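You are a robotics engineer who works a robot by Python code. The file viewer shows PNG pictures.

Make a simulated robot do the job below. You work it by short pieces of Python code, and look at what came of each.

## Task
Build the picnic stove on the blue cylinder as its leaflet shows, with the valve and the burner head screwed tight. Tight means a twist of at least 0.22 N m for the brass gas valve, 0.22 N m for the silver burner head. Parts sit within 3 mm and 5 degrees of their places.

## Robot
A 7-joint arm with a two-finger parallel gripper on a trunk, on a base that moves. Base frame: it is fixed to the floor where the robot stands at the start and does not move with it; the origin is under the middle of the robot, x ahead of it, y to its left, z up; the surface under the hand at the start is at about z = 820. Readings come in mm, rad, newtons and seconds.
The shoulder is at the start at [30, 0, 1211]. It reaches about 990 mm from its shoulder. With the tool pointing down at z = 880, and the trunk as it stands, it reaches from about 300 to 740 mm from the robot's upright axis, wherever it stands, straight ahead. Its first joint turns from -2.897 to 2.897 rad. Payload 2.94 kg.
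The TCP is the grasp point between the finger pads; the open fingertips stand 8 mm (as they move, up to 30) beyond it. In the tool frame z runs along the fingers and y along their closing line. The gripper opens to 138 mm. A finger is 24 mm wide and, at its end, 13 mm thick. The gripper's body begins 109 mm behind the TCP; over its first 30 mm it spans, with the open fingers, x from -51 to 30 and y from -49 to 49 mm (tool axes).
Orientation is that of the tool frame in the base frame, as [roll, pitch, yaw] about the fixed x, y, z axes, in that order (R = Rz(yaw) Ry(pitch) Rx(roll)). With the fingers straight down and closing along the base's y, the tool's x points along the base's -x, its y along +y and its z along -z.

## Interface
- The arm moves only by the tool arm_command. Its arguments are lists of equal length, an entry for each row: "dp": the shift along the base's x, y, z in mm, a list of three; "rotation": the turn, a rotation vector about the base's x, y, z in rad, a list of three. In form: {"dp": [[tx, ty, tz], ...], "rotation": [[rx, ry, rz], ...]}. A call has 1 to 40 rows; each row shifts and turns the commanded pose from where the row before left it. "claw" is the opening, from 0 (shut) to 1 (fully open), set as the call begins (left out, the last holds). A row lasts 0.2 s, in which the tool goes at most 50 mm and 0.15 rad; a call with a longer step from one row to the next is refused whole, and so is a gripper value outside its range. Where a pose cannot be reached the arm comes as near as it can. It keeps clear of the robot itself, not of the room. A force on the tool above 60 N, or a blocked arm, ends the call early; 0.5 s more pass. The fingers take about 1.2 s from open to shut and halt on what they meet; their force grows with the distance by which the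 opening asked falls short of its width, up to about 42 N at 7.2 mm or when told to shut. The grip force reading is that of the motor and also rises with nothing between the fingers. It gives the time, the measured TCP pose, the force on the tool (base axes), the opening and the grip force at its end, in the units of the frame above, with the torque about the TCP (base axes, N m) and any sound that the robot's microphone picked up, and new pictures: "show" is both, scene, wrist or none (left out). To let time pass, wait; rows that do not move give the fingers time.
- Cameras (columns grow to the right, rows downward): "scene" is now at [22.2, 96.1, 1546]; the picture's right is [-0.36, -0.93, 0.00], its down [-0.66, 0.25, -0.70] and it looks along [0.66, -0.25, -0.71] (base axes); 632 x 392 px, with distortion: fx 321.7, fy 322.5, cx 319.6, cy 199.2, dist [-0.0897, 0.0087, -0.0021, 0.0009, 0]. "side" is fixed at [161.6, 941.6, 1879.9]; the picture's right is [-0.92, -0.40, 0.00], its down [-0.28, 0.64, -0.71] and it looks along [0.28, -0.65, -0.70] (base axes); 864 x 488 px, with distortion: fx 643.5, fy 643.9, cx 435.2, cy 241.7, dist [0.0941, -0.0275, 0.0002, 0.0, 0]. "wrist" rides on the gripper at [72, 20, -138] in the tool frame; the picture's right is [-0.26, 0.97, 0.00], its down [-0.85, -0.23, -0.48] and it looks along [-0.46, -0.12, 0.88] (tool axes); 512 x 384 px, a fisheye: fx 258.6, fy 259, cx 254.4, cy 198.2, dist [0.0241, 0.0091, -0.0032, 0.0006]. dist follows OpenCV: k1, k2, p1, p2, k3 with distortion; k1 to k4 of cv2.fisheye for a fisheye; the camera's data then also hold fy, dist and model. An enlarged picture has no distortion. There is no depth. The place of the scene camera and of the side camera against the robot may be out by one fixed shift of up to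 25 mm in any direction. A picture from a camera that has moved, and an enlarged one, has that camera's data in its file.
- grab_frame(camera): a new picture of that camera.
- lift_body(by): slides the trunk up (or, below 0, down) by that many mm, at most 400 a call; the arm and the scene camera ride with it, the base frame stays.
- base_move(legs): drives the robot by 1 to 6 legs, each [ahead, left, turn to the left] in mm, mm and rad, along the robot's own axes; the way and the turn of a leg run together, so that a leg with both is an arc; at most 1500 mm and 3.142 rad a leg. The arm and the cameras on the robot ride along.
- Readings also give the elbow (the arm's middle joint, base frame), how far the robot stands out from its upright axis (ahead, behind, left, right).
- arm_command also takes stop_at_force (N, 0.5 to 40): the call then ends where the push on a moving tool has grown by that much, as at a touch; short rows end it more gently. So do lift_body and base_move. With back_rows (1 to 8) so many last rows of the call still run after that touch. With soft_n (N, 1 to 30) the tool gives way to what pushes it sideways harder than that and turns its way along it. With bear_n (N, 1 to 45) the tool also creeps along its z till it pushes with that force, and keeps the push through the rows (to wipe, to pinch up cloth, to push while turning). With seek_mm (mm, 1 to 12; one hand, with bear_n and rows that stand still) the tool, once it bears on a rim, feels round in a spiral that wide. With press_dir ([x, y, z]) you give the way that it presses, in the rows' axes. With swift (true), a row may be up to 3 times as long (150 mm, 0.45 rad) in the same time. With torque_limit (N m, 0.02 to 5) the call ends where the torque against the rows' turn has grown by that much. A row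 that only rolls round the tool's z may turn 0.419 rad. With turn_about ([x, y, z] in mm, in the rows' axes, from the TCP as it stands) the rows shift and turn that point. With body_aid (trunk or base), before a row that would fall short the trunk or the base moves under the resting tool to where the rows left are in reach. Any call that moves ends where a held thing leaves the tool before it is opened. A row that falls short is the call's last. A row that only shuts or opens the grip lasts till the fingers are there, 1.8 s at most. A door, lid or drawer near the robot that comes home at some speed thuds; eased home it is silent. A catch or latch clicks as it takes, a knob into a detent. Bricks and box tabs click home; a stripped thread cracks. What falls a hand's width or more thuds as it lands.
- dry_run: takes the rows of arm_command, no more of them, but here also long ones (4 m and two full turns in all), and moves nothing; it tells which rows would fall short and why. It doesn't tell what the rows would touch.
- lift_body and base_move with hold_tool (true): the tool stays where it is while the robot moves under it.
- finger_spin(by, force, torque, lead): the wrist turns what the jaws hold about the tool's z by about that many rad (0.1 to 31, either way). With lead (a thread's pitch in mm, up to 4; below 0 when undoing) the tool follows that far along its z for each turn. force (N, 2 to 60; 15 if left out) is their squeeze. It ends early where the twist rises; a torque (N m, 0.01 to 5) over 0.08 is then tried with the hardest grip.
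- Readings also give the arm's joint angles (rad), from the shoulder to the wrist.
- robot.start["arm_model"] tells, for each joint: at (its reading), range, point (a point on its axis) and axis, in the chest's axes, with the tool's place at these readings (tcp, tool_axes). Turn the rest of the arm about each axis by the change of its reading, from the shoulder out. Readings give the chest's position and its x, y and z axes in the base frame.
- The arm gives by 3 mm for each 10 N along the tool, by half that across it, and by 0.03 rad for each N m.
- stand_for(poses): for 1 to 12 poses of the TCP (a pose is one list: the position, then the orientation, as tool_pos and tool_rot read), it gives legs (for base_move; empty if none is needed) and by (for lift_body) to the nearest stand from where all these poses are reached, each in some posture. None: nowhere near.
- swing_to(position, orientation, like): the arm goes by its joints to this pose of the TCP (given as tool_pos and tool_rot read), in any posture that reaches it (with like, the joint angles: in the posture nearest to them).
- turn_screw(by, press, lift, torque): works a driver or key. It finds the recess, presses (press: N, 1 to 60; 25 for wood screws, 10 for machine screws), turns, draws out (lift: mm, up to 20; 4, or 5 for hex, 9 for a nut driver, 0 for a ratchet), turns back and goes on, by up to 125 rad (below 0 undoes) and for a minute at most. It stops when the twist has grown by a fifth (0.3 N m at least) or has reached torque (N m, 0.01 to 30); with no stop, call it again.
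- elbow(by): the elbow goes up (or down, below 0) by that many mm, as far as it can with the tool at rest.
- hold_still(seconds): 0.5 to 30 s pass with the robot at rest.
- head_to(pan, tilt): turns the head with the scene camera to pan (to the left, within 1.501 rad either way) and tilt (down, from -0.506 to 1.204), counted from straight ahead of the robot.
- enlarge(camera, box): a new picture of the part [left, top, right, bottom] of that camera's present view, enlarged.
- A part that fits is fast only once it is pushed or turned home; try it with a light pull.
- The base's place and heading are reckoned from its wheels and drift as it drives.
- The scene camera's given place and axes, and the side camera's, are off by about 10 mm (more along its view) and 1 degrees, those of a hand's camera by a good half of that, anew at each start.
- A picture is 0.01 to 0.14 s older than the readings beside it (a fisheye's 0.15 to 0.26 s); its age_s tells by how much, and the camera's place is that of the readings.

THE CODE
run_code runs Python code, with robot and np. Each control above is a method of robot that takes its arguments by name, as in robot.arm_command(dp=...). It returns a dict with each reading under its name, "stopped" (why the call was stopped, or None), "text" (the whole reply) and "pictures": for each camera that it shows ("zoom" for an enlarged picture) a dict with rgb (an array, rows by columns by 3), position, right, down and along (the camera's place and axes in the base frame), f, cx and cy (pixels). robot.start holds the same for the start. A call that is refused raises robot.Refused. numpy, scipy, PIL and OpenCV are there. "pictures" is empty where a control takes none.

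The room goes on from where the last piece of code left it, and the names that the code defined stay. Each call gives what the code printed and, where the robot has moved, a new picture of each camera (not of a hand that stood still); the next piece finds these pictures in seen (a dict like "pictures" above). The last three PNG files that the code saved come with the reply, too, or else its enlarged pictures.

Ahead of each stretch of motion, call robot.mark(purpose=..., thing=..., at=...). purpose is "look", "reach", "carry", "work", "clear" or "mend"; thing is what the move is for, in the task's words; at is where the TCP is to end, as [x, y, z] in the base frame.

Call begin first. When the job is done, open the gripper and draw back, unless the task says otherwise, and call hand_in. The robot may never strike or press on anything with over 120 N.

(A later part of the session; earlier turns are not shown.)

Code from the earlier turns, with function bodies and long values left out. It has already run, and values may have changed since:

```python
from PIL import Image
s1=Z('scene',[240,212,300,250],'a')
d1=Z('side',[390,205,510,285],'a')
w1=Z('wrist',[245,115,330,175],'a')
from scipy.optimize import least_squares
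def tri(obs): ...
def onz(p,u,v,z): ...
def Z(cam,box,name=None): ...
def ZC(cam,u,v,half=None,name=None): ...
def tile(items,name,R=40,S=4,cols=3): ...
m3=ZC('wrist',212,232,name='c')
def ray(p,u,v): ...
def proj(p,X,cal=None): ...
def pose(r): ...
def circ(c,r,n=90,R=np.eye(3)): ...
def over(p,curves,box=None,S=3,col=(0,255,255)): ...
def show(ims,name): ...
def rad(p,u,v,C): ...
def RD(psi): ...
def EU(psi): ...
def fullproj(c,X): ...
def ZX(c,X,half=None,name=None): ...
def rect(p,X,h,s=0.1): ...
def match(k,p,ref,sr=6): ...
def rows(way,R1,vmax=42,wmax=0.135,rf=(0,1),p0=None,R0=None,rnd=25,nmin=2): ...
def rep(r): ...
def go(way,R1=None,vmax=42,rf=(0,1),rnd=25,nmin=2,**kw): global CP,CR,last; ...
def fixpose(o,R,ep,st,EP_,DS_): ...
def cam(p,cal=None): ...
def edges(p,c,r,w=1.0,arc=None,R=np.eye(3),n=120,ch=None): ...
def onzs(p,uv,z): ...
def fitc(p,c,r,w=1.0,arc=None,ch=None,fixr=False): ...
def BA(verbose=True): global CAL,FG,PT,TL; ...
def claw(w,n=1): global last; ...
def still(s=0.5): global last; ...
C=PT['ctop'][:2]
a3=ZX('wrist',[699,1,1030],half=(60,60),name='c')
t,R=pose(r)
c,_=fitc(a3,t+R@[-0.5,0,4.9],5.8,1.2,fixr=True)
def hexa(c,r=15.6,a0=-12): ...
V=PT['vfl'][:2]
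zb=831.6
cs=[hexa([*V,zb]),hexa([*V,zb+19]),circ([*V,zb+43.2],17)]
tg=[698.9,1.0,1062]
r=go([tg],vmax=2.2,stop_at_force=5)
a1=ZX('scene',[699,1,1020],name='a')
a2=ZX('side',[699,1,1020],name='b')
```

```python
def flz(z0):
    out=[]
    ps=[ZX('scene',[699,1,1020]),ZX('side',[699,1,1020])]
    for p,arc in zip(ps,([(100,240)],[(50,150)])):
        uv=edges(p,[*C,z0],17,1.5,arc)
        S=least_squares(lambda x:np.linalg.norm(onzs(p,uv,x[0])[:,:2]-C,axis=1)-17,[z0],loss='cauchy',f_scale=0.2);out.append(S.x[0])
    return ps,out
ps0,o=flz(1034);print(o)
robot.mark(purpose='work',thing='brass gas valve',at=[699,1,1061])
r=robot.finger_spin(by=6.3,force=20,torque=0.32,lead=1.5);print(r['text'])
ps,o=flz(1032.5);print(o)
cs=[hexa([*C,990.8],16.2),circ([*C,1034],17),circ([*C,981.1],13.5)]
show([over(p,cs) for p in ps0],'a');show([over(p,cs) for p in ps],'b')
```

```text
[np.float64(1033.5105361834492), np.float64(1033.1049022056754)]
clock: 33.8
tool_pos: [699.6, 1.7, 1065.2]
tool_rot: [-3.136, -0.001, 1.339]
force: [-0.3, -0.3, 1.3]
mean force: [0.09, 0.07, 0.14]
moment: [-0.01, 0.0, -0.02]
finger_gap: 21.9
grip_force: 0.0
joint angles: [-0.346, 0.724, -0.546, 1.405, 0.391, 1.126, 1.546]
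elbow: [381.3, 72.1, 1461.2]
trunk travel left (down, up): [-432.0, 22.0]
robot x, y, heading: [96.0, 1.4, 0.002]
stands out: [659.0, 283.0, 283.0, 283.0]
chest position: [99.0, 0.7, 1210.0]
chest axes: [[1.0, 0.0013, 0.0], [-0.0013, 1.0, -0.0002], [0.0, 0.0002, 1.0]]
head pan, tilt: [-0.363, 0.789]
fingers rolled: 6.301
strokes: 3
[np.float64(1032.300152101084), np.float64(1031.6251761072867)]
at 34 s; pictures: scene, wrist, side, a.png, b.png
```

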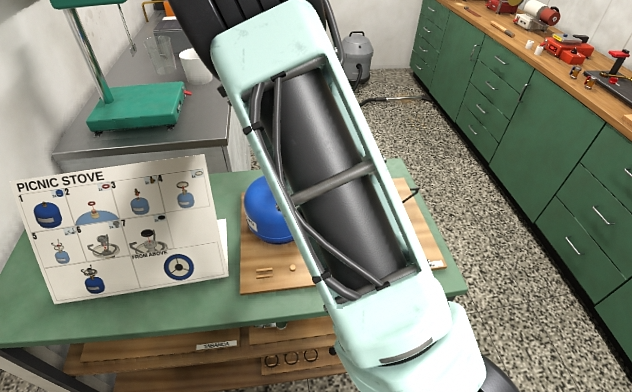

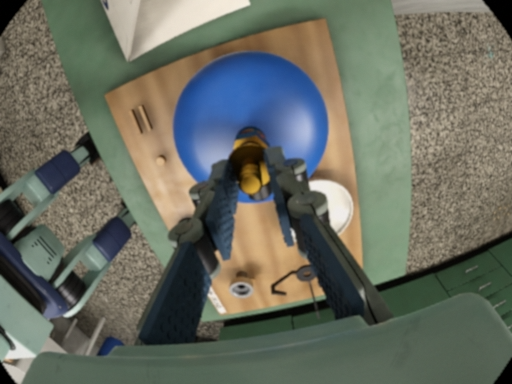

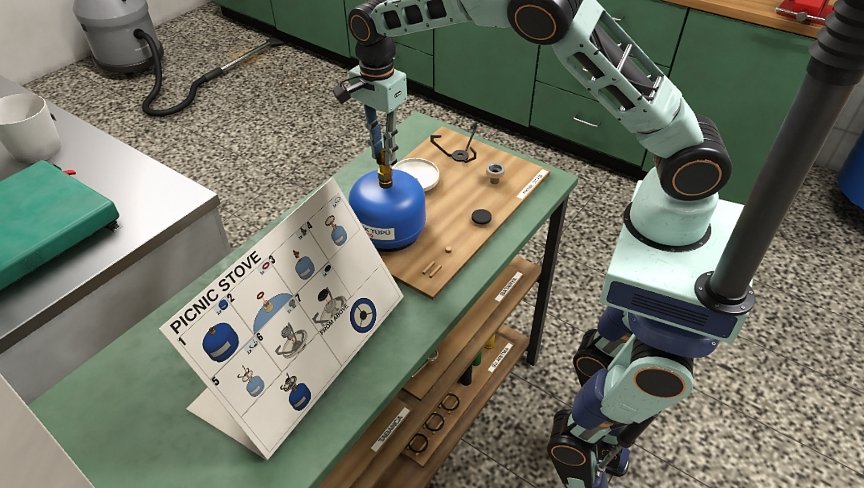

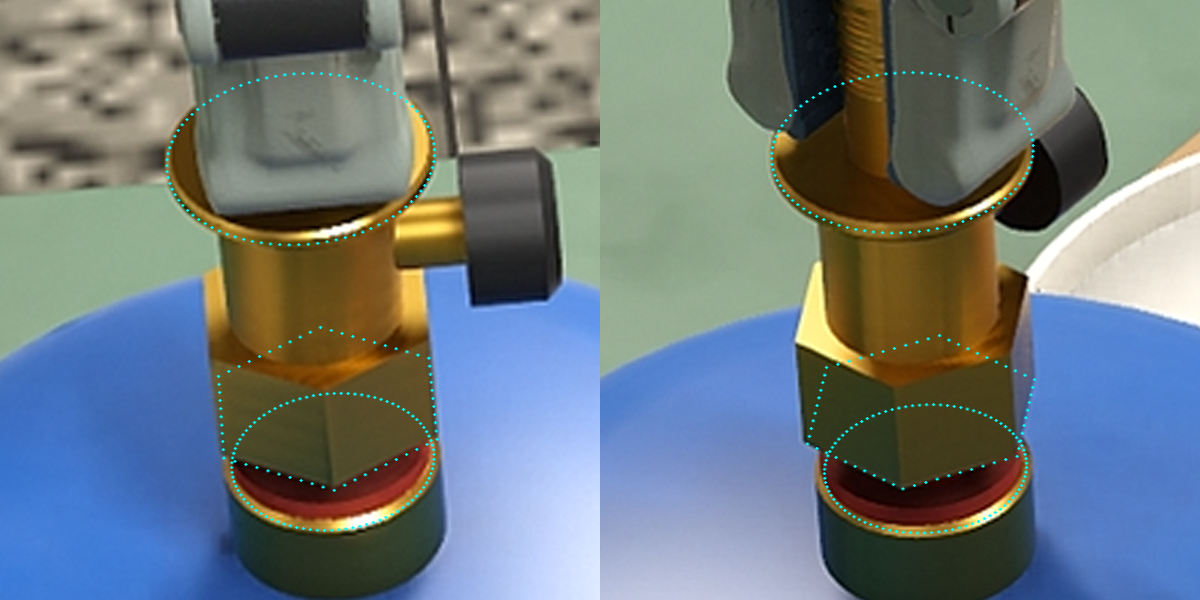

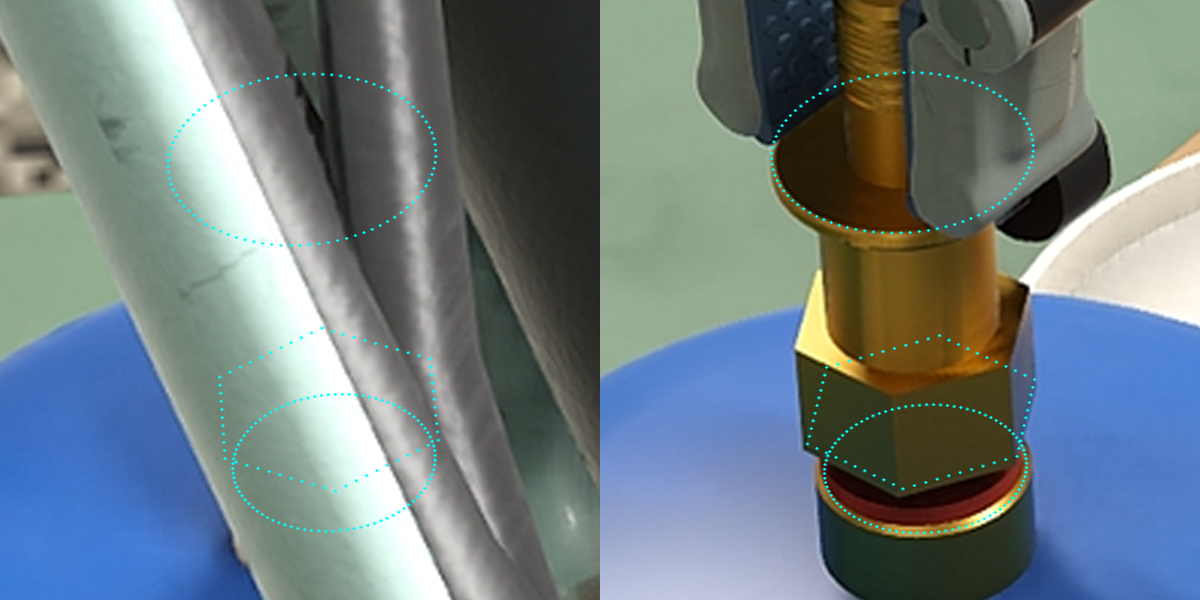

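```python
robot.mark(purpose='work',thing='brass gas valve',at=[699,1,1060])
r=robot.finger_spin(by=26,force=20,torque=0.32,lead=1.5);print(r['text'])
ps,o=flz(1027);print(o)
cs=[hexa([*C,984.1],16.2),circ([*C,1027.3],17),circ([*C,981.1],13.5)]
show([over(p,cs) for p in ps],'b')
```

```text
clock: 94.3
tool_pos: [699.5, 2.1, 1059.6]
tool_rot: [3.14, -0.007, 2.889]
force: [-0.9, 0.5, 0.7]
mean force: [-0.17, -0.06, -0.19]
moment: [-0.01, -0.01, 0.01]
finger_gap: 21.9
grip_force: 0.1
joint angles: [-0.028, 0.668, -0.045, 1.414, 0.035, 1.066, 0.229]
elbow: [377.6, 5.3, 1472.4]
trunk travel left (down, up): [-431.0, 22.0]
robot x, y, heading: [96.0, 1.4, 0.002]
stands out: [654.0, 283.0, 283.0, 283.0]
chest position: [99.0, 0.5, 1210.0]
chest axes: [[1.0, 0.0013, 0.0], [-0.0013, 1.0, 0.0], [0.0, 0.0, 1.0]]
head pan, tilt: [-0.363, 0.789]
fingers rolled: 19.932
strokes: 10
stopped: it turns too hard, or the strokes slip, at about 0.24 N m
[np.float64(1027.5248355002898), np.float64(1027.130562544019)]
at 94 s; pictures: scene, wrist, side, b.png
```

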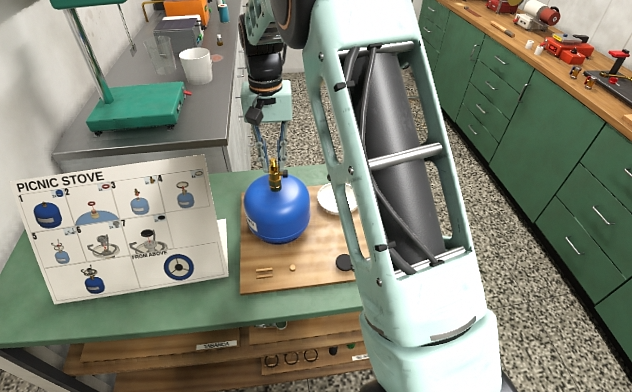

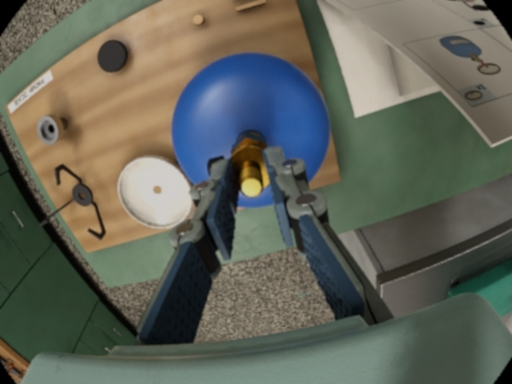

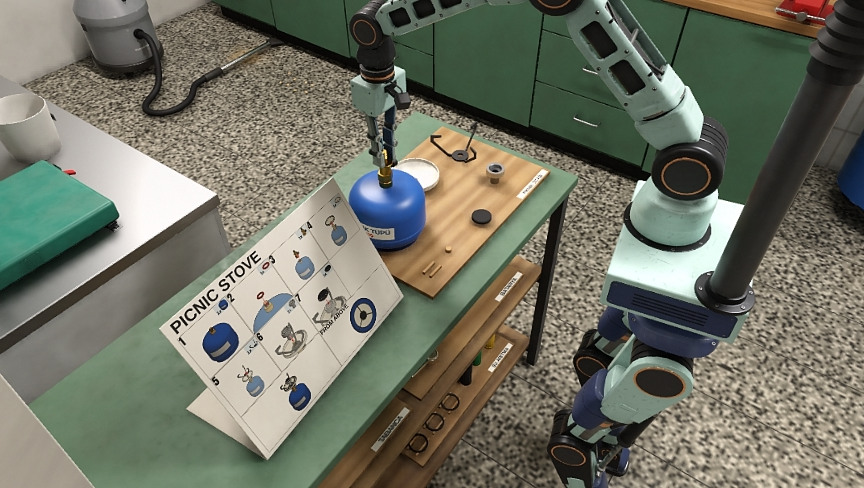

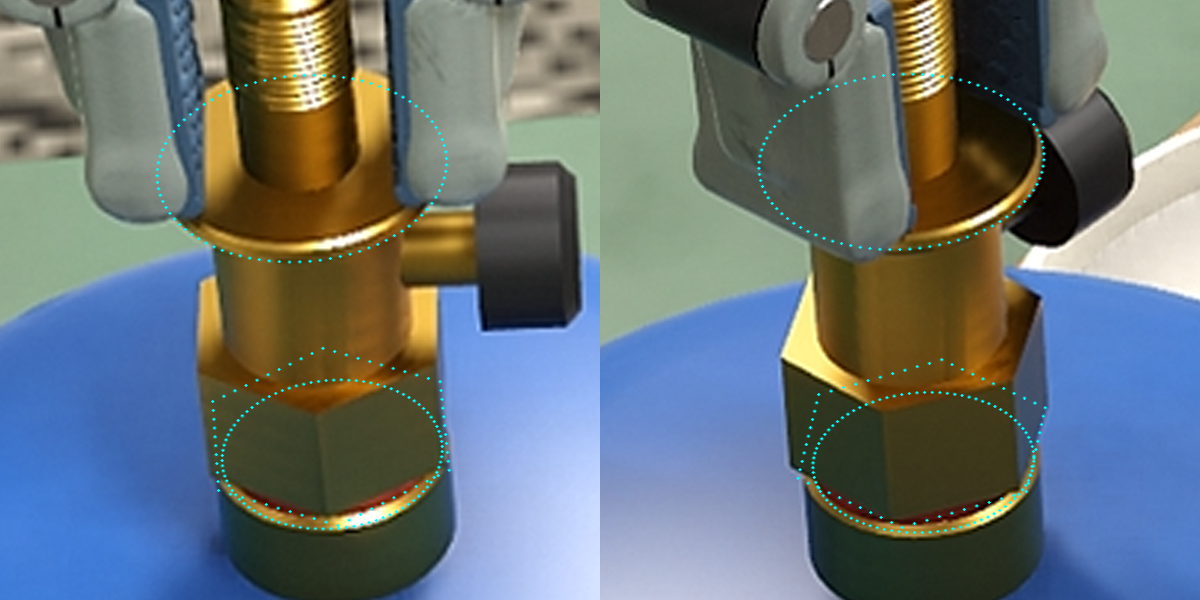

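```python
last=r;t,R=pose(r)
e1=Z('side',[390,205,510,285]);e2=Z('side',[340,150,450,220])
Image.fromarray(np.hstack([d1['rgb'][:,:400],e1['rgb'][:,:400]])).save('a.png')
a3=ZX('wrist',[699,1,1040],half=(60,60),name='c')
c,_=fitc(a3,[*C,1055.9],5.8,1.5,fixr=True);print((c-t)@R,c-t)
cs=[hexa([*C,984.3],16.2,-17),hexa([*C,1002.3],16.2,-17),circ([*C,1055.9],5.8)]
show([over(p,cs) for p in ps+[a3]],'b')
```

```text
fit wrist [ 697.808    0.535 1055.9  ] 5.8 mad 0.094 120
[ 1.222 -1.944  3.706] [-1.692 -1.565 -3.7  ]
at 94 s; pictures: a.png, c.png, b.png
```

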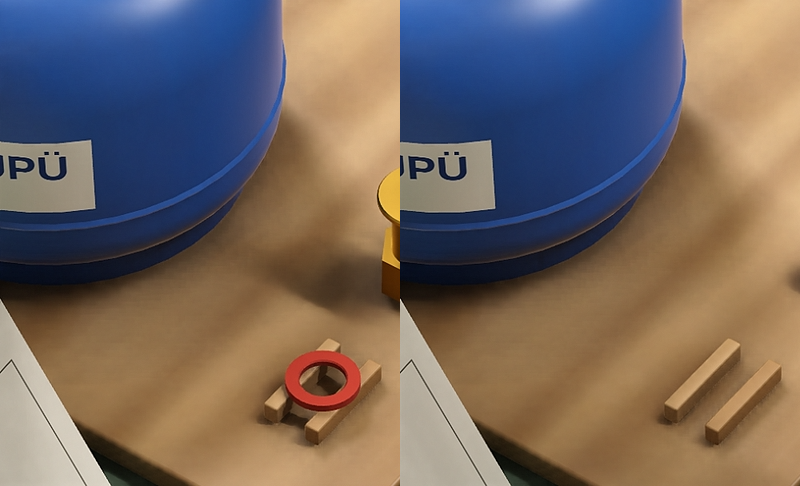

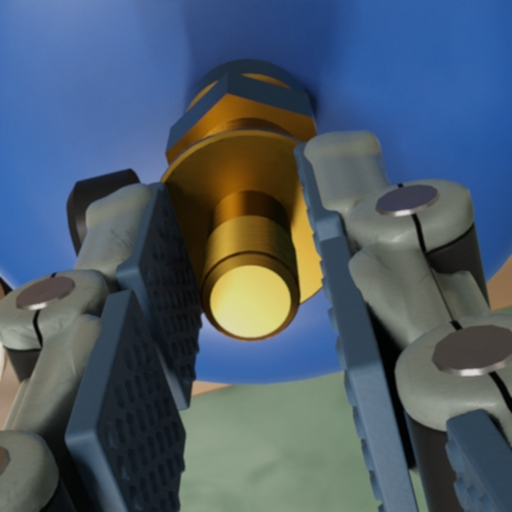

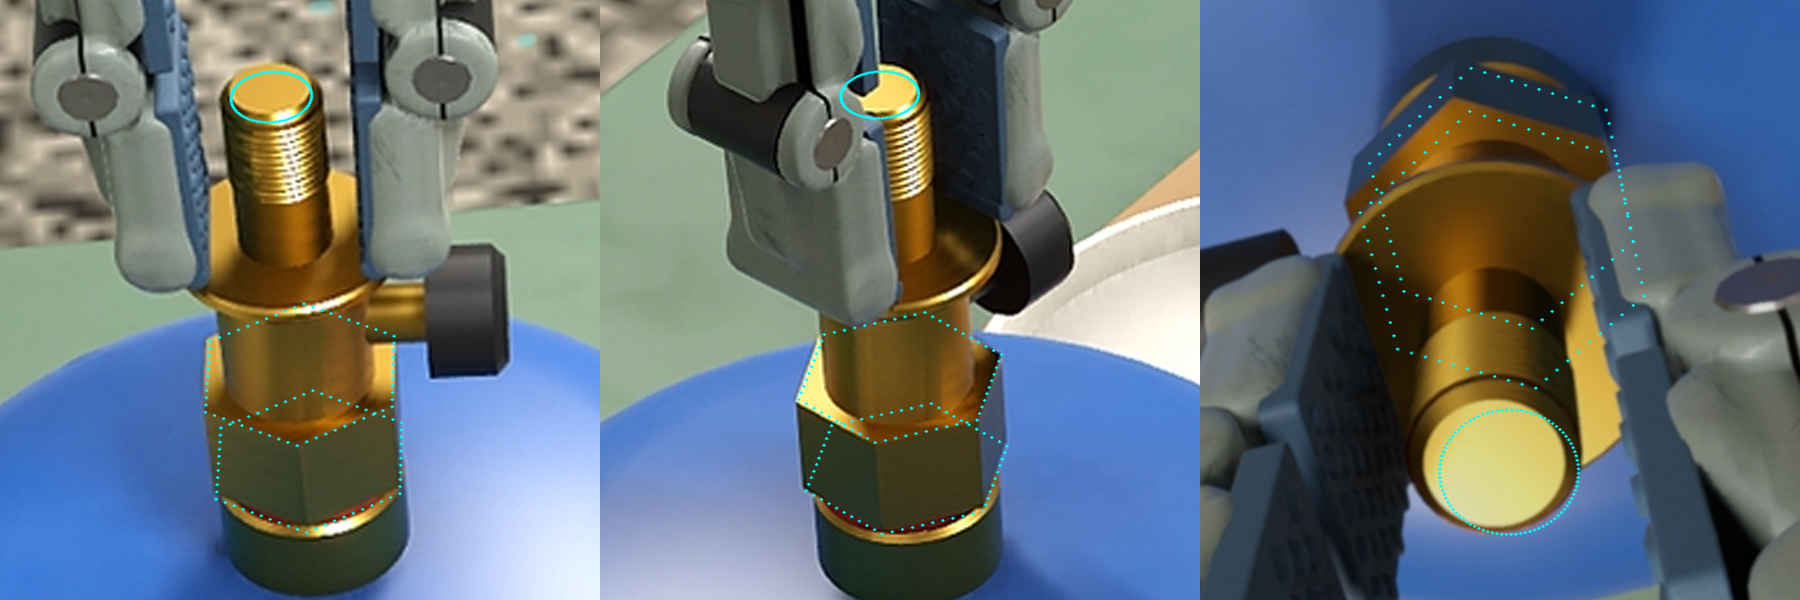

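```python
CP=np.array([700.1,2.4,1060]);CR=RD(-14.5)
tg=[699,1,1046]
robot.mark(purpose='reach',thing='brass gas valve',at=tg)
dp,dr=rows([[699,1,1057]],RD(73),wmax=0.14)
dp2,dr2=rows([tg],RD(73),vmax=6,p0=[699,1,1057],R0=RD(73))
r=last=robot.arm_command(dp=dp+dp2,rotation=dr+dr2,claw=46/138.3);CP=np.array(tg,float);CR=RD(73);rep(r)
r=claw(0,3)
a1=ZX('scene',[699,1,1020],name='a');a2=ZX('side',[699,1,1020],name='b');a3=ZX('wrist',[699,1,1030],half=(60,60),name='c')
```

```text
stopped None t 98.0 pos [ 699.    -1.2 1044.1] cmd [ 699.    1. 1046.] rot err [-0.007  0.003 -0.001] F [0.3, -0.3, -0.4] M [-0.02, 0.05, -0.02] gap 46.0 0.0 q [0.183, 0.696, 0.283, 1.436, -0.216, 1.042, -1.126] [-431.0, 22.0]
["joints allow a turn about the tool's z of: [4.887, -2.269]"]
stopped None t 99.6 pos [ 699.2   -1.1 1045.8] cmd [ 699.    1. 1046.] rot err [-0.007  0.001 -0.001] F [1.7, -1.0, 0.9] M [-0.09, -0.1, -0.04] gap 33.7 41.8 q [0.183, 0.696, 0.281, 1.436, -0.216, 1.038, -1.126] [-431.0, 22.0]
['mean force: [0.94, -0.35, 0.09]', "joints allow a turn about the tool's z of: [4.887, -2.269]"]
at 100 s; pictures: scene, wrist, side, a.png, b.png, c.png
```

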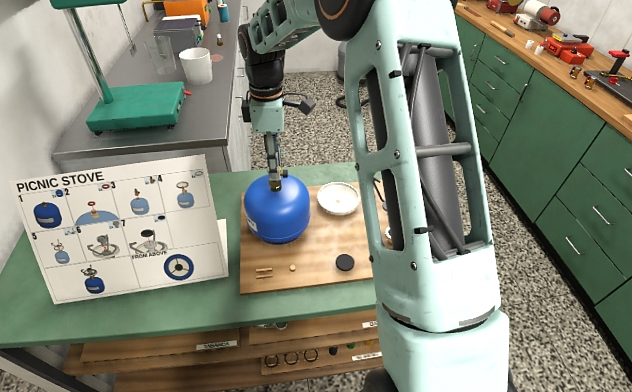

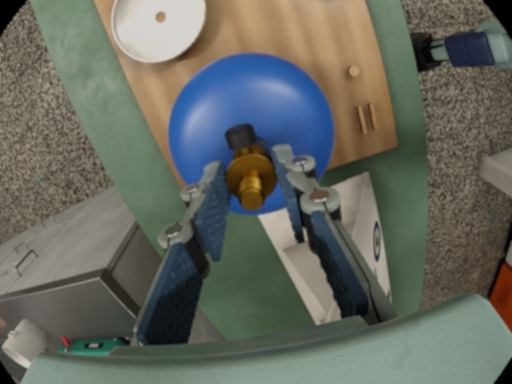

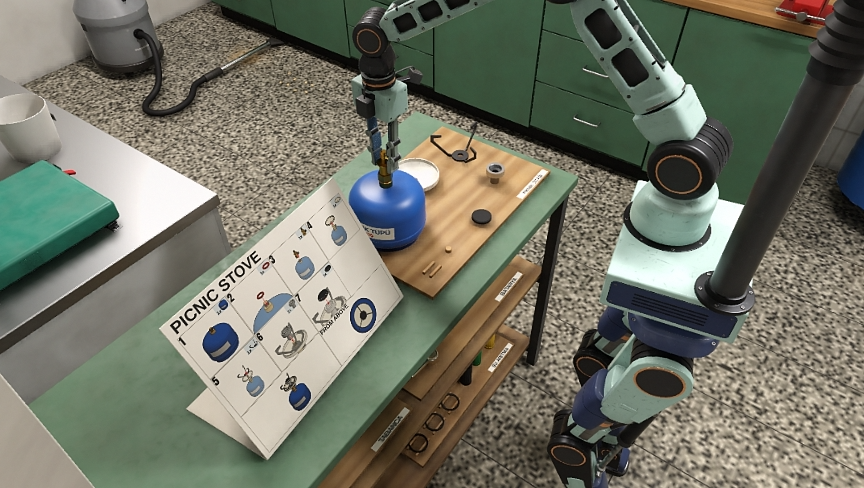

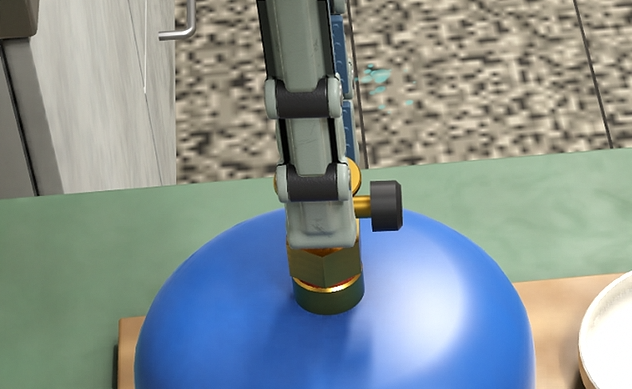

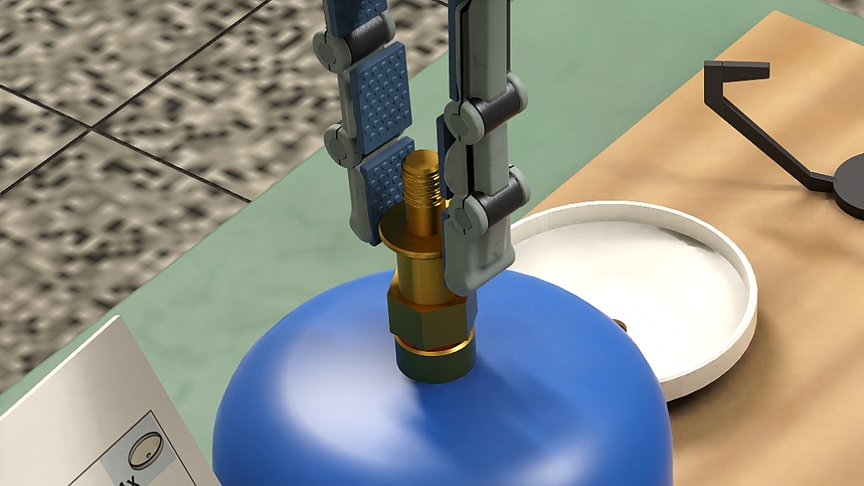

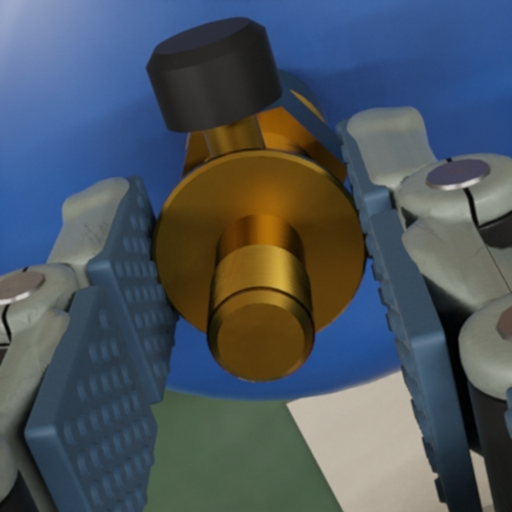

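```python
robot.mark(purpose='work',thing='brass gas valve',at=[699,1,1046])
r=last=robot.arm_command(dp=[[0,0,0]]*15,rotation=[[0,0,-0.02]]*15,torque_limit=0.35);print(r['text'])
e1=Z('side',[390,205,510,285])
Image.fromarray(np.hstack([d1['rgb'][:,:400],e1['rgb'][:,:400]])).save('b.png')
a1=ZX('scene',[699,1,1020],name='a');a3=ZX('wrist',[699,1,1030],half=(60,60),name='c')
```

```text
clock: 101.9
tool_pos: [699.1, -1.1, 1045.7]
tool_rot: [-3.139, -0.005, -1.942]
force: [1.2, -0.6, 1.4]
moment: [0.07, 0.32, 0.06]
finger_gap: 33.7
grip_force: 41.5
joint angles: [0.175, 0.695, 0.265, 1.436, -0.204, 1.037, -1.061]
elbow: [381.7, -35.5, 1466.3]
joints allow a turn about the tool's z of: [4.712, -2.443]
trunk travel left (down, up): [-431.0, 22.0]
robot x, y, heading: [96.0, 1.4, 0.002]
stands out: [655.0, 283.0, 283.0, 283.0]
chest position: [99.1, 0.5, 1210.0]
chest axes: [[1.0, 0.0013, -0.0001], [-0.0013, 1.0, 0.0001], [0.0001, -0.0001, 1.0]]
head pan, tilt: [-0.363, 0.789]
stopped in row 5: the torque grew by the amount asked; the commanded pose is now the measured one
at 102 s; pictures: scene, wrist, side, b.png, a.png, c.png
```

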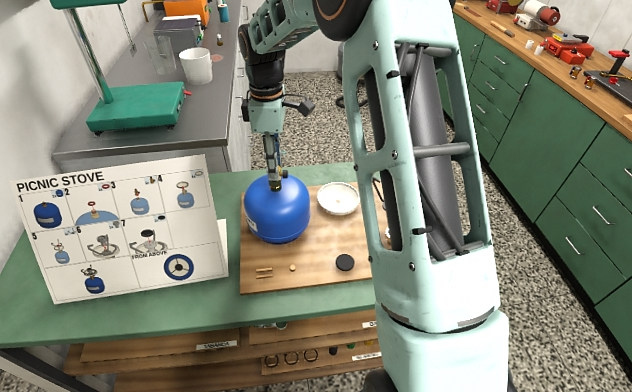

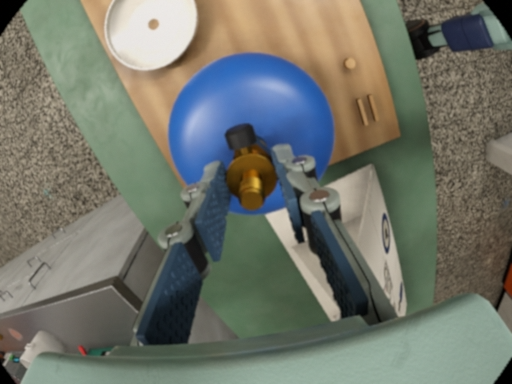

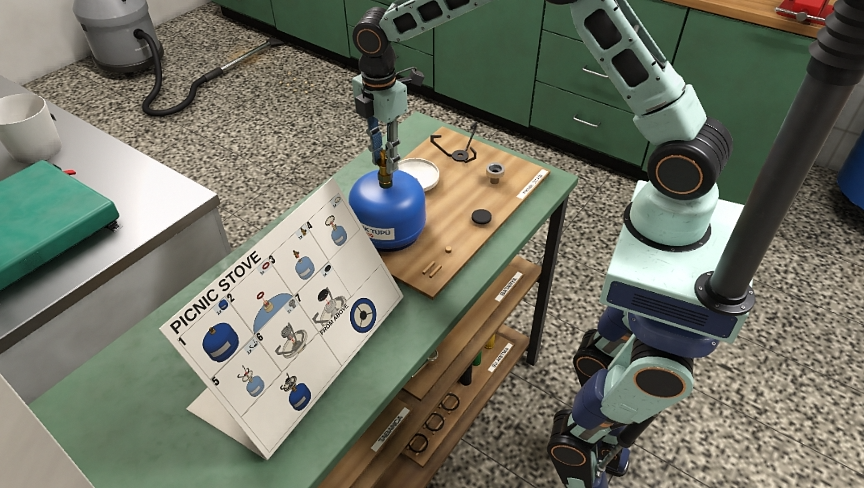

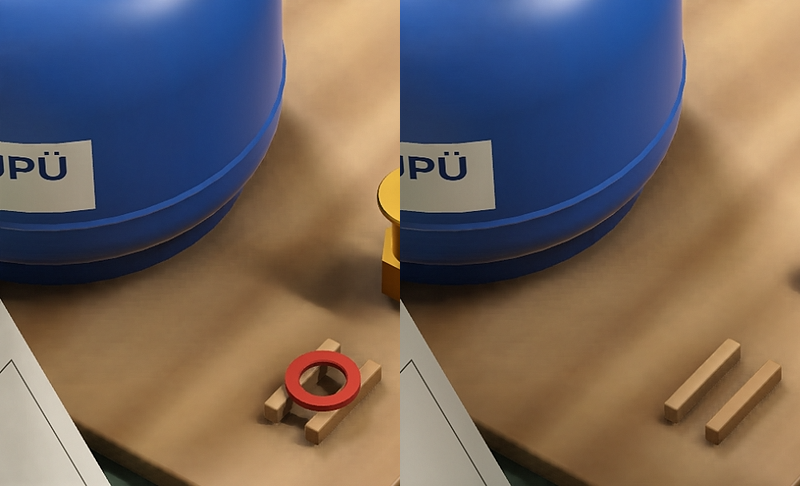

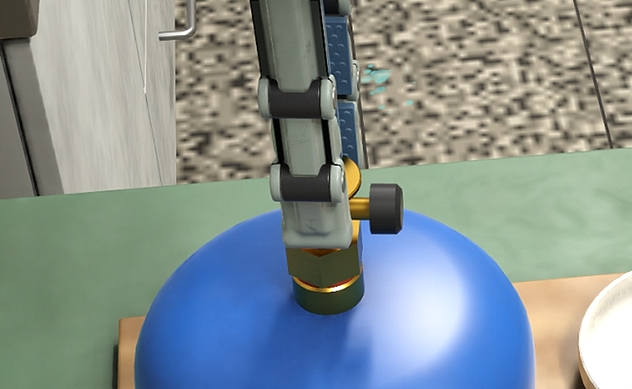

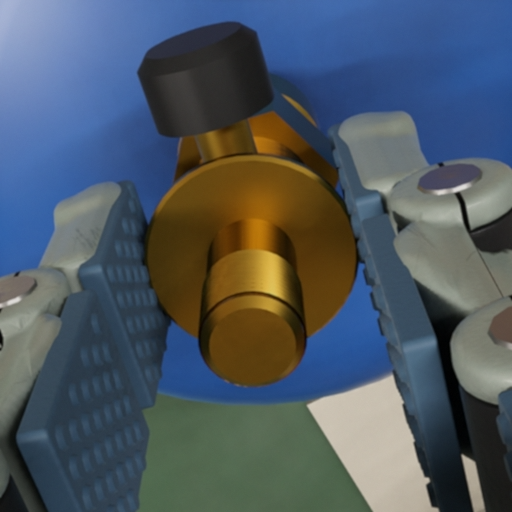

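```python
t,R=pose(r)
D=np.array([720,-184.7,853.8])
b1=ZX('scene',D);b2=ZX('side',D);b3=ZX('wrist',D,half=(60,60))
cs=[circ(D,62.3),circ(D-[0,0,12],62.3),circ(D,59.3),circ([*D[:2],835],7.5,30)]
show([over(p,cs) for p in (b1,b2,b3)],'a')
for p in (b1,b3,m3): 
    fitc(p,[*D[:2],835],7.5,1.5)
for p in (b1,b3,m3): 
    fitc(p,D,62.3,1.5)
c,_=fitc(a3,[*C,1056.5],5.8,2.5,fixr=True);print((c-t)@R,c-t)
```

```text
fit scene [ 720.972 -184.623  835.   ] 7.38 mad 0.057 120
fit wrist [ 719.796 -184.081  835.   ] 7.42 mad 0.014 120
fit wrist [ 720.368 -184.917  835.   ] 7.46 mad 0.033 120
fit scene [ 720.816 -184.571  853.8  ] 61.38 mad 0.232 87
fit wrist [ 719.89  -184.603  853.8  ] 62.16 mad 0.049 93
fit wrist [ 721.166 -185.333  853.8  ] 62.43 mad 0.101 116
fit wrist [ 699.723    1.808 1056.5  ] 5.8 mad 0.294 91
[ -2.881   0.446 -10.816] [ 0.623  2.908 10.8  ]
at 102 s; pictures: a.png
```

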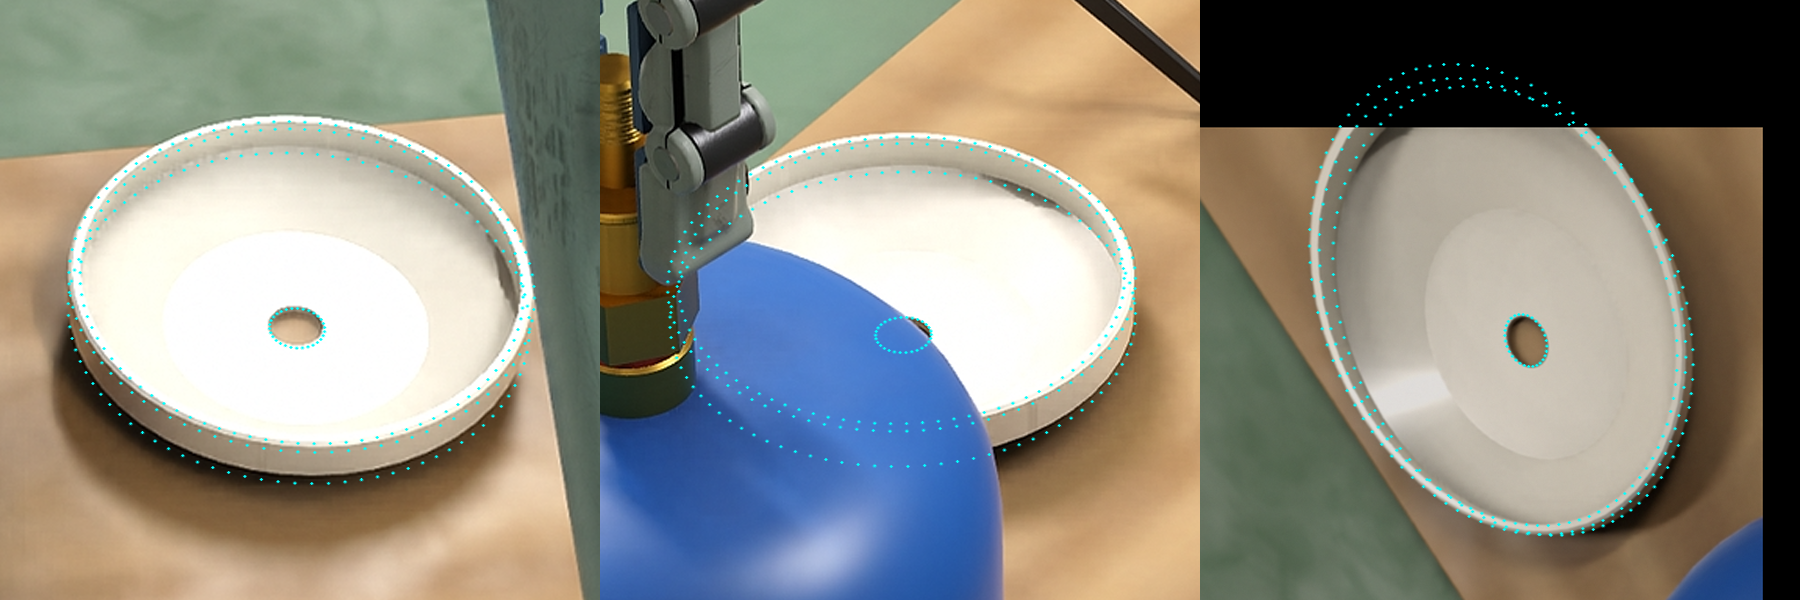

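```python
CP,CR=pose(r)
robot.mark(purpose='clear',thing='brass gas valve',at=[699,-1,1090])
r=claw(50)
tg=[719.8,-184.4,852.5]
robot.mark(purpose='reach',thing='white dish',at=tg)
r=go([[699,-1,1105],[719.8,-184.4,1080],[719.8,-184.4,885]],RD(70),claw=1,rnd=50)
r=still()
t,R=pose(r)
b3=ZX('wrist',[719.8,-184.4,835],name='b');c,_=fitc(b3,[719.8,-184.4,835],7.5,2);print(c-t)
```

```text
stopped None t 102.7 pos [ 699.    -1.  1045.7] cmd [ 699.1   -1.1 1045.7] rot err [0. 0. 0.] F [0.1, -0.7, 0.2] M [-0.03, -0.01, 0.0] gap 50.2 0.1 q [0.175, 0.695, 0.265, 1.436, -0.204, 1.037, -1.061] [-431.0, 22.0]
['mean force: [0.69, -0.4, 0.19]', "joints allow a turn about the tool's z of: [4.712, -2.443]"]
stopped None t 105.7 pos [ 719.6 -182.8  882.4] cmd [ 719.8 -184.4  885. ] rot err [-0.     0.002 -0.001] F [0.3, -0.9, 0.1] M [-0.02, 0.01, -0.02] gap 138.0 0.1 q [0.421, 1.07, 0.204, 1.216, -0.232, 0.876, -1.389] [-431.0, 22.0]
["joints allow a turn about the tool's z of: [5.061, -1.92]"]
stopped None t 106.2 pos [ 719.6 -182.8  882.8] cmd [ 719.8 -184.4  885. ] rot err [-0.     0.002 -0.001] F [0.1, -0.2, -0.2] M [0.0, -0.03, 0.03] gap 138.0 0.1 q [0.421, 1.07, 0.204, 1.218, -0.232, 0.876, -1.389] [-431.0, 22.0]
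['mean force: [-0.58, 0.24, 0.42]']
fit wrist [ 720.257 -183.561  835.   ] 7.53 mad 0.013 120
[  0.657  -0.761 -47.8  ]
at 106 s; pictures: scene, wrist, side, b.png
```

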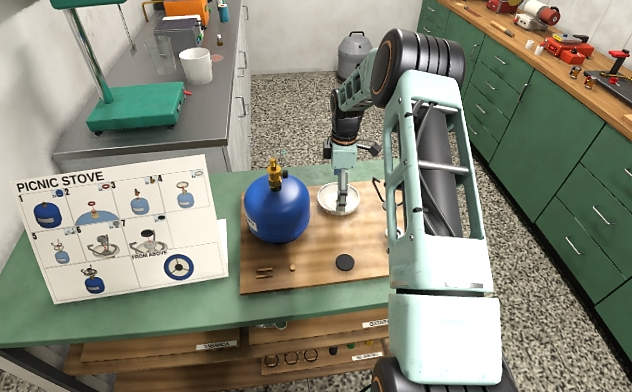

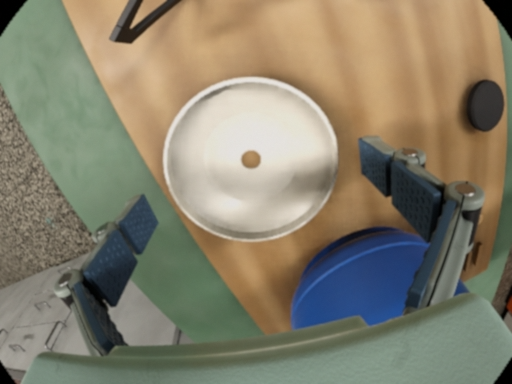

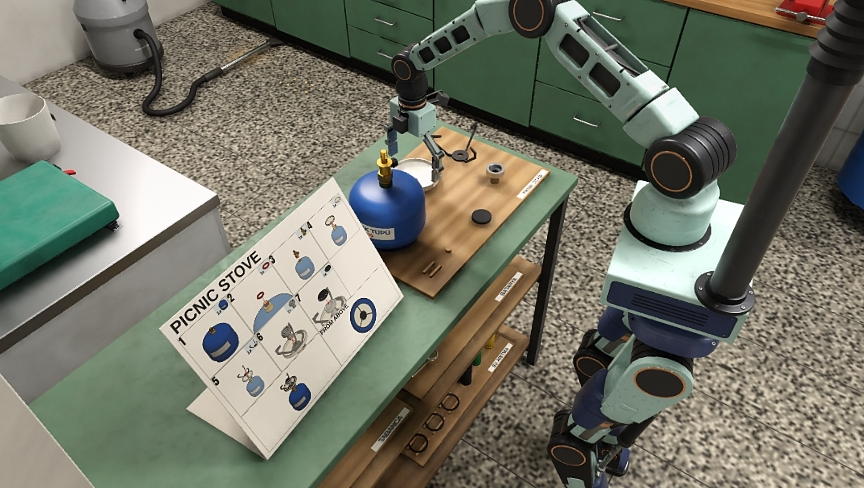

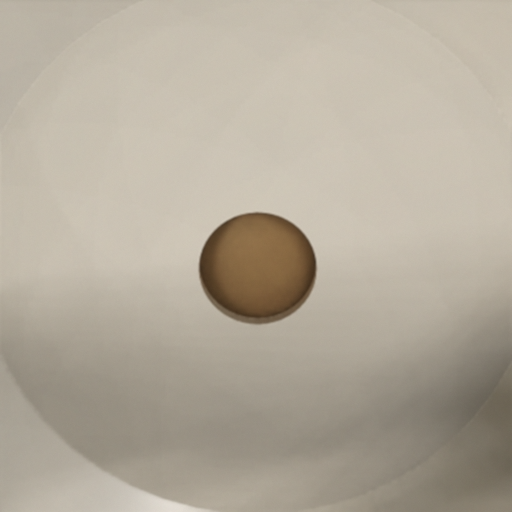

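```python
CP=np.array([719.5,-183.5,883.5])
r=go([[720.2,-183.9,852.5]],vmax=16)
r=claw(120,3)
assert 121<r['finger_gap']<127
tp,Rp=pose(r)
tg=[699,1,1083]
robot.mark(purpose='carry',thing='white dish',at=[699,1,1049])
r=go([[720.2,-183.9,1108],[699,1,1108],tg],rnd=50)
r=still()
t,R=pose(r)
a1=ZX('scene',[699,1,1060],name='a');a2=ZX('side',[699,1,1060],name='b');a3=ZX('wrist',[699,1,1060],name='c')
zh=t[2]-(tp[2]-833.7)
for p in (a1,a2,a3): fitc(p,[t[0],t[1],zh],7.5,1.5)
```

```text
stopped None t 107.1 pos [ 720.1 -184.9  853.3] cmd [ 720.2 -183.9  852.5] rot err [-0.     0.002 -0.001] F [-0.9, -0.4, 0.0] M [0.02, 0.0, -0.02] gap 138.0 0.1 q [0.415, 1.131, 0.197, 1.192, -0.239, 0.841, -1.388] [-431.0, 22.0]
["joints allow a turn about the tool's z of: [5.061, -1.92]"]
stopped None t 108.2 pos [ 721.7 -184.8  854. ] cmd [ 720.2 -183.9  852.5] rot err [-0.001 -0.    -0.   ] F [0.2, 0.9, -0.1] M [-0.06, -0.06, 0.01] gap 122.4 12.3 q [0.414, 1.129, 0.197, 1.196, -0.239, 0.838, -1.388] [-431.0, 22.0]
['mean force: [0.11, 0.2, 0.15]', "joints allow a turn about the tool's z of: [5.061, -1.92]"]
stopped None t 111.3 pos [ 698.3    2.6 1084.8] cmd [ 699.    1. 1083.] rot err [-0.     0.002 -0.001] F [-0.5, 0.5, -1.6] M [-0.02, 0.0, 0.0] gap 122.4 12.2 q [0.182, 0.649, 0.281, 1.396, -0.188, 1.121, -1.093] [-431.0, 22.0]
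["joints allow a turn about the tool's z of: [4.712, -2.269]"]
stopped None t 111.8 pos [ 698.3    2.5 1084.8] cmd [ 699.    1. 1083.] rot err [ 0.001  0.001 -0.001] F [0.0, -0.3, -0.5] M [0.0, -0.01, -0.03] gap 122.4 11.3 q [0.182, 0.649, 0.281, 1.396, -0.187, 1.121, -1.094] [-431.0, 22.0]
['mean force: [-0.12, 0.0, -1.01]']
fit scene [ 698.723    2.129 1064.5  ] 6.85 mad 0.279 73
fit side [ 698.342    2.124 1064.5  ] 6.95 mad 0.211 71
fit wrist [ 698.983    0.862 1064.5  ] 7.56 mad 0.005 120
at 112 s; pictures: scene, wrist, side, a.png, b.png, c.png
```

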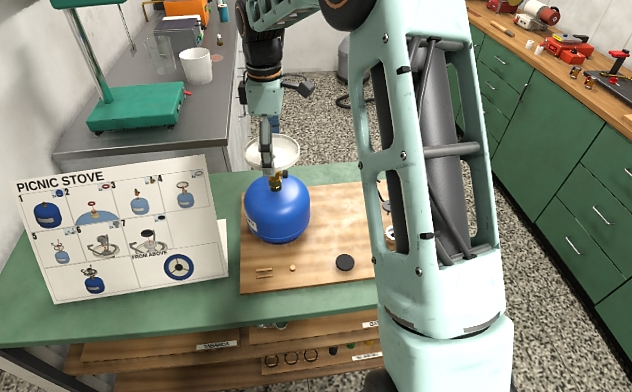

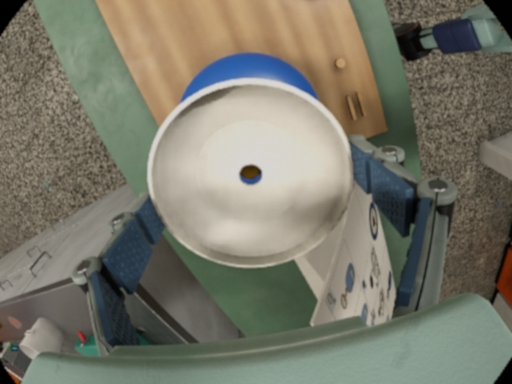

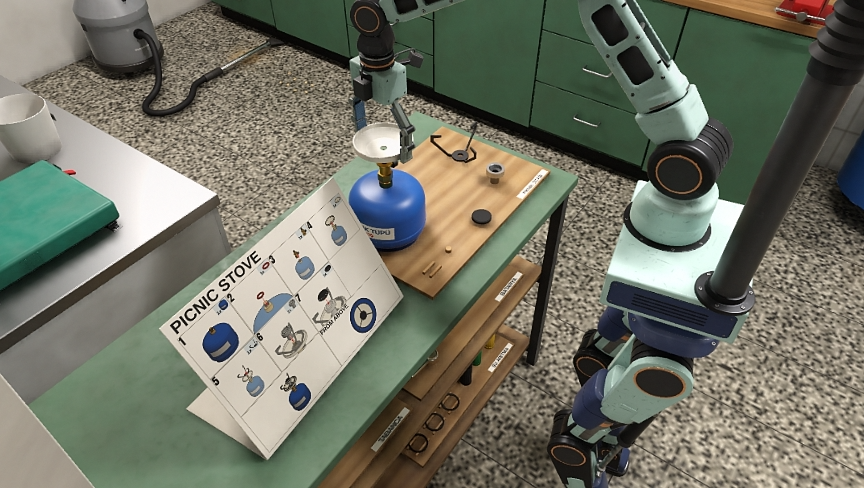

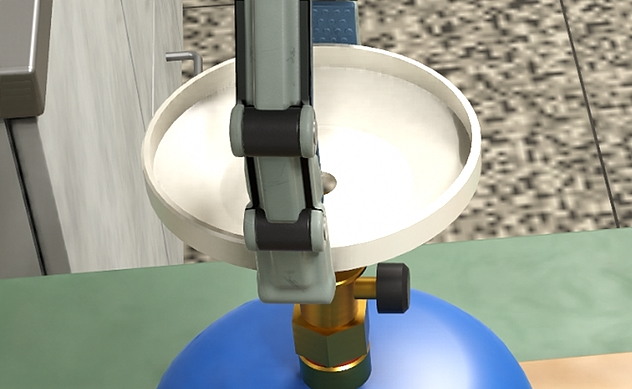

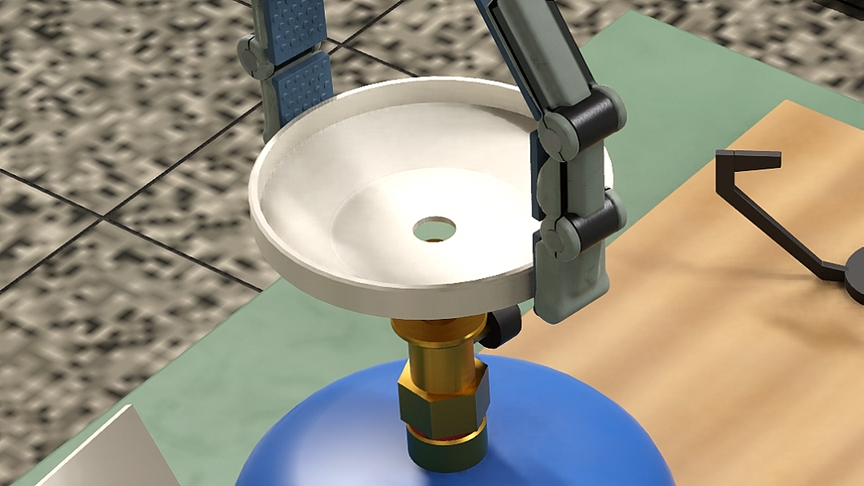

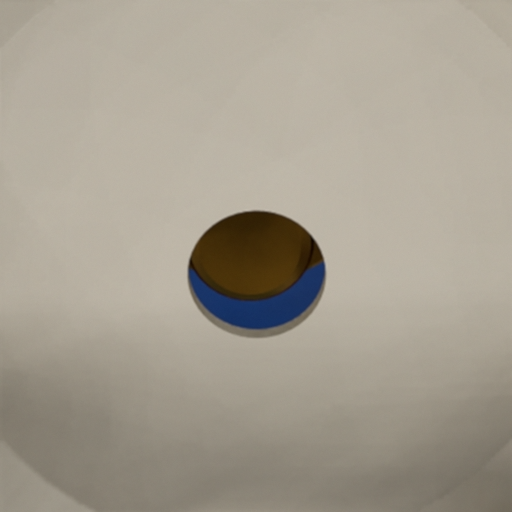

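```python
a3b=dict(a3);a3b['rgb']=(255*(a3['rgb']/255.)**0.5).astype(np.uint8)
fitc(a3b,[699.6,1,1054.8],7.2,1.2,arc=[(0,140)])
fitc(a3b,[699.6,1,1056.5],5.8,1.0,arc=[(0,160)],fixr=True)
print(tri([(a2,435,229),(a3,257,274)]))
cs=[circ([*C,zh],7.5),circ([*C,1056.5],5.8),circ([*C,1054.8],7.3)]
show([over(p,cs) for p in (a1,a2,a3b)],'a')
```

```text
fit wrist [ 699.61     0.417 1054.8  ] 7.42 mad 0.008 46
fit wrist [ 699.305    1.515 1056.5  ] 5.8 mad 0.148 49
(array([ 698.625,    0.567, 1065.006]), array([0.074, 0.074]))
at 112 s; pictures: a.png
```

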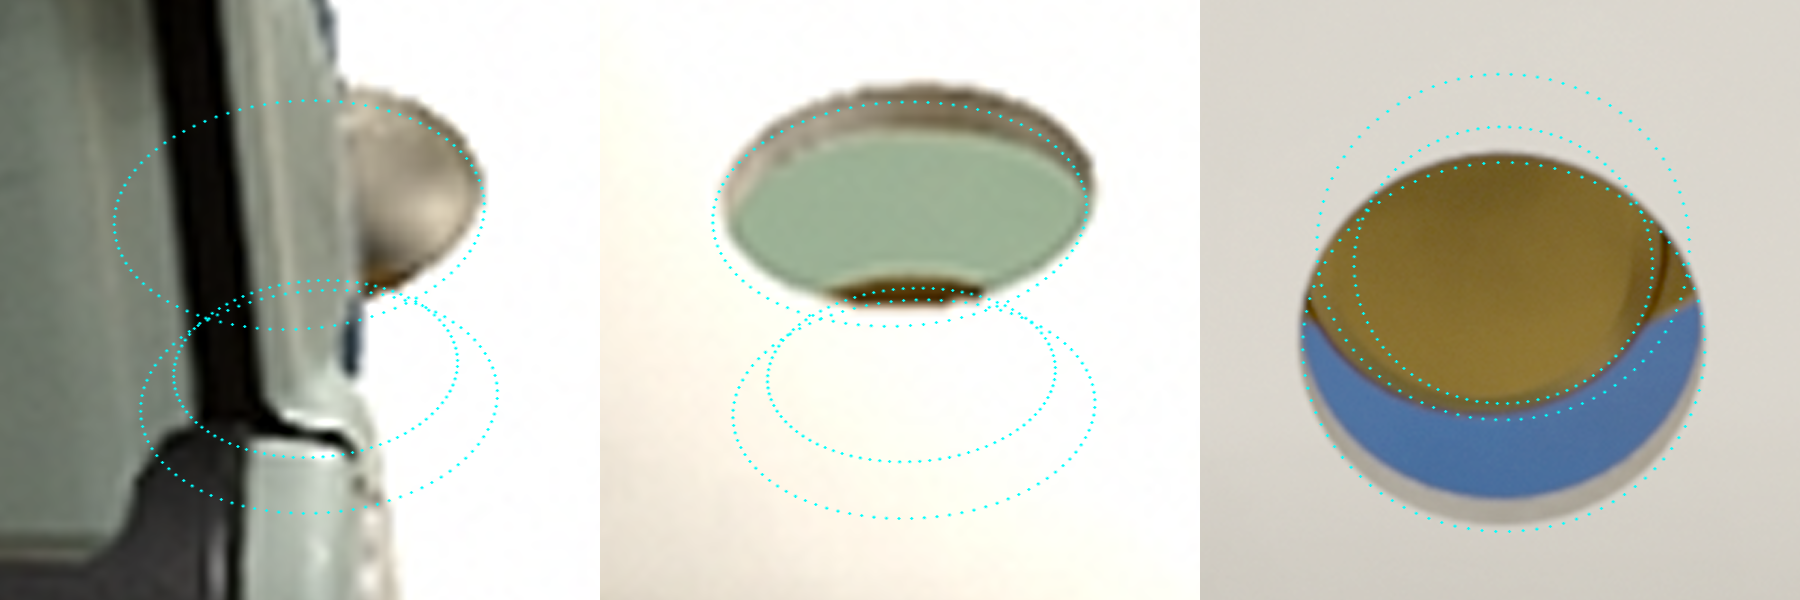

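```python
tg=[699.5,0.8,1046]
robot.mark(purpose='carry',thing='white dish',at=[699.5,0.8,1048])
r=go([[699.5,0.8,1080],tg],vmax=4,rnd=1,stop_at_force=4)
CP[:2]=tg[:2]
a1=ZX('scene',[699,1,1040],name='a');a2=ZX('side',[699,1,1040],name='b');a3=ZX('wrist',[699,1,1040],name='c')
```

```text
stopped stopped in row 12: the force on the tool changed by as much as was asked; the commanded pose now lies on the row's line, as far along as the tool got t 114.8 pos [ 699.2    1.2 1049.3] cmd [ 699.5    0.8 1046. ] rot err [ 0.001  0.001 -0.   ] F [0.1, 0.6, -0.1] M [0.03, -0.01, -0.02] gap 122.4 12.0 q [0.18, 0.691, 0.272, 1.428, -0.197, 1.049, -1.087] [-431.0, 22.0]
["joints allow a turn about the tool's z of: [4.712, -2.269]", "stopped in row 12: the force on the tool changed by as much as was asked; the commanded pose now lies on the row's line, as far along as the tool got"]
at 115 s; pictures: scene, wrist, side, a.png, b.png, c.png
```

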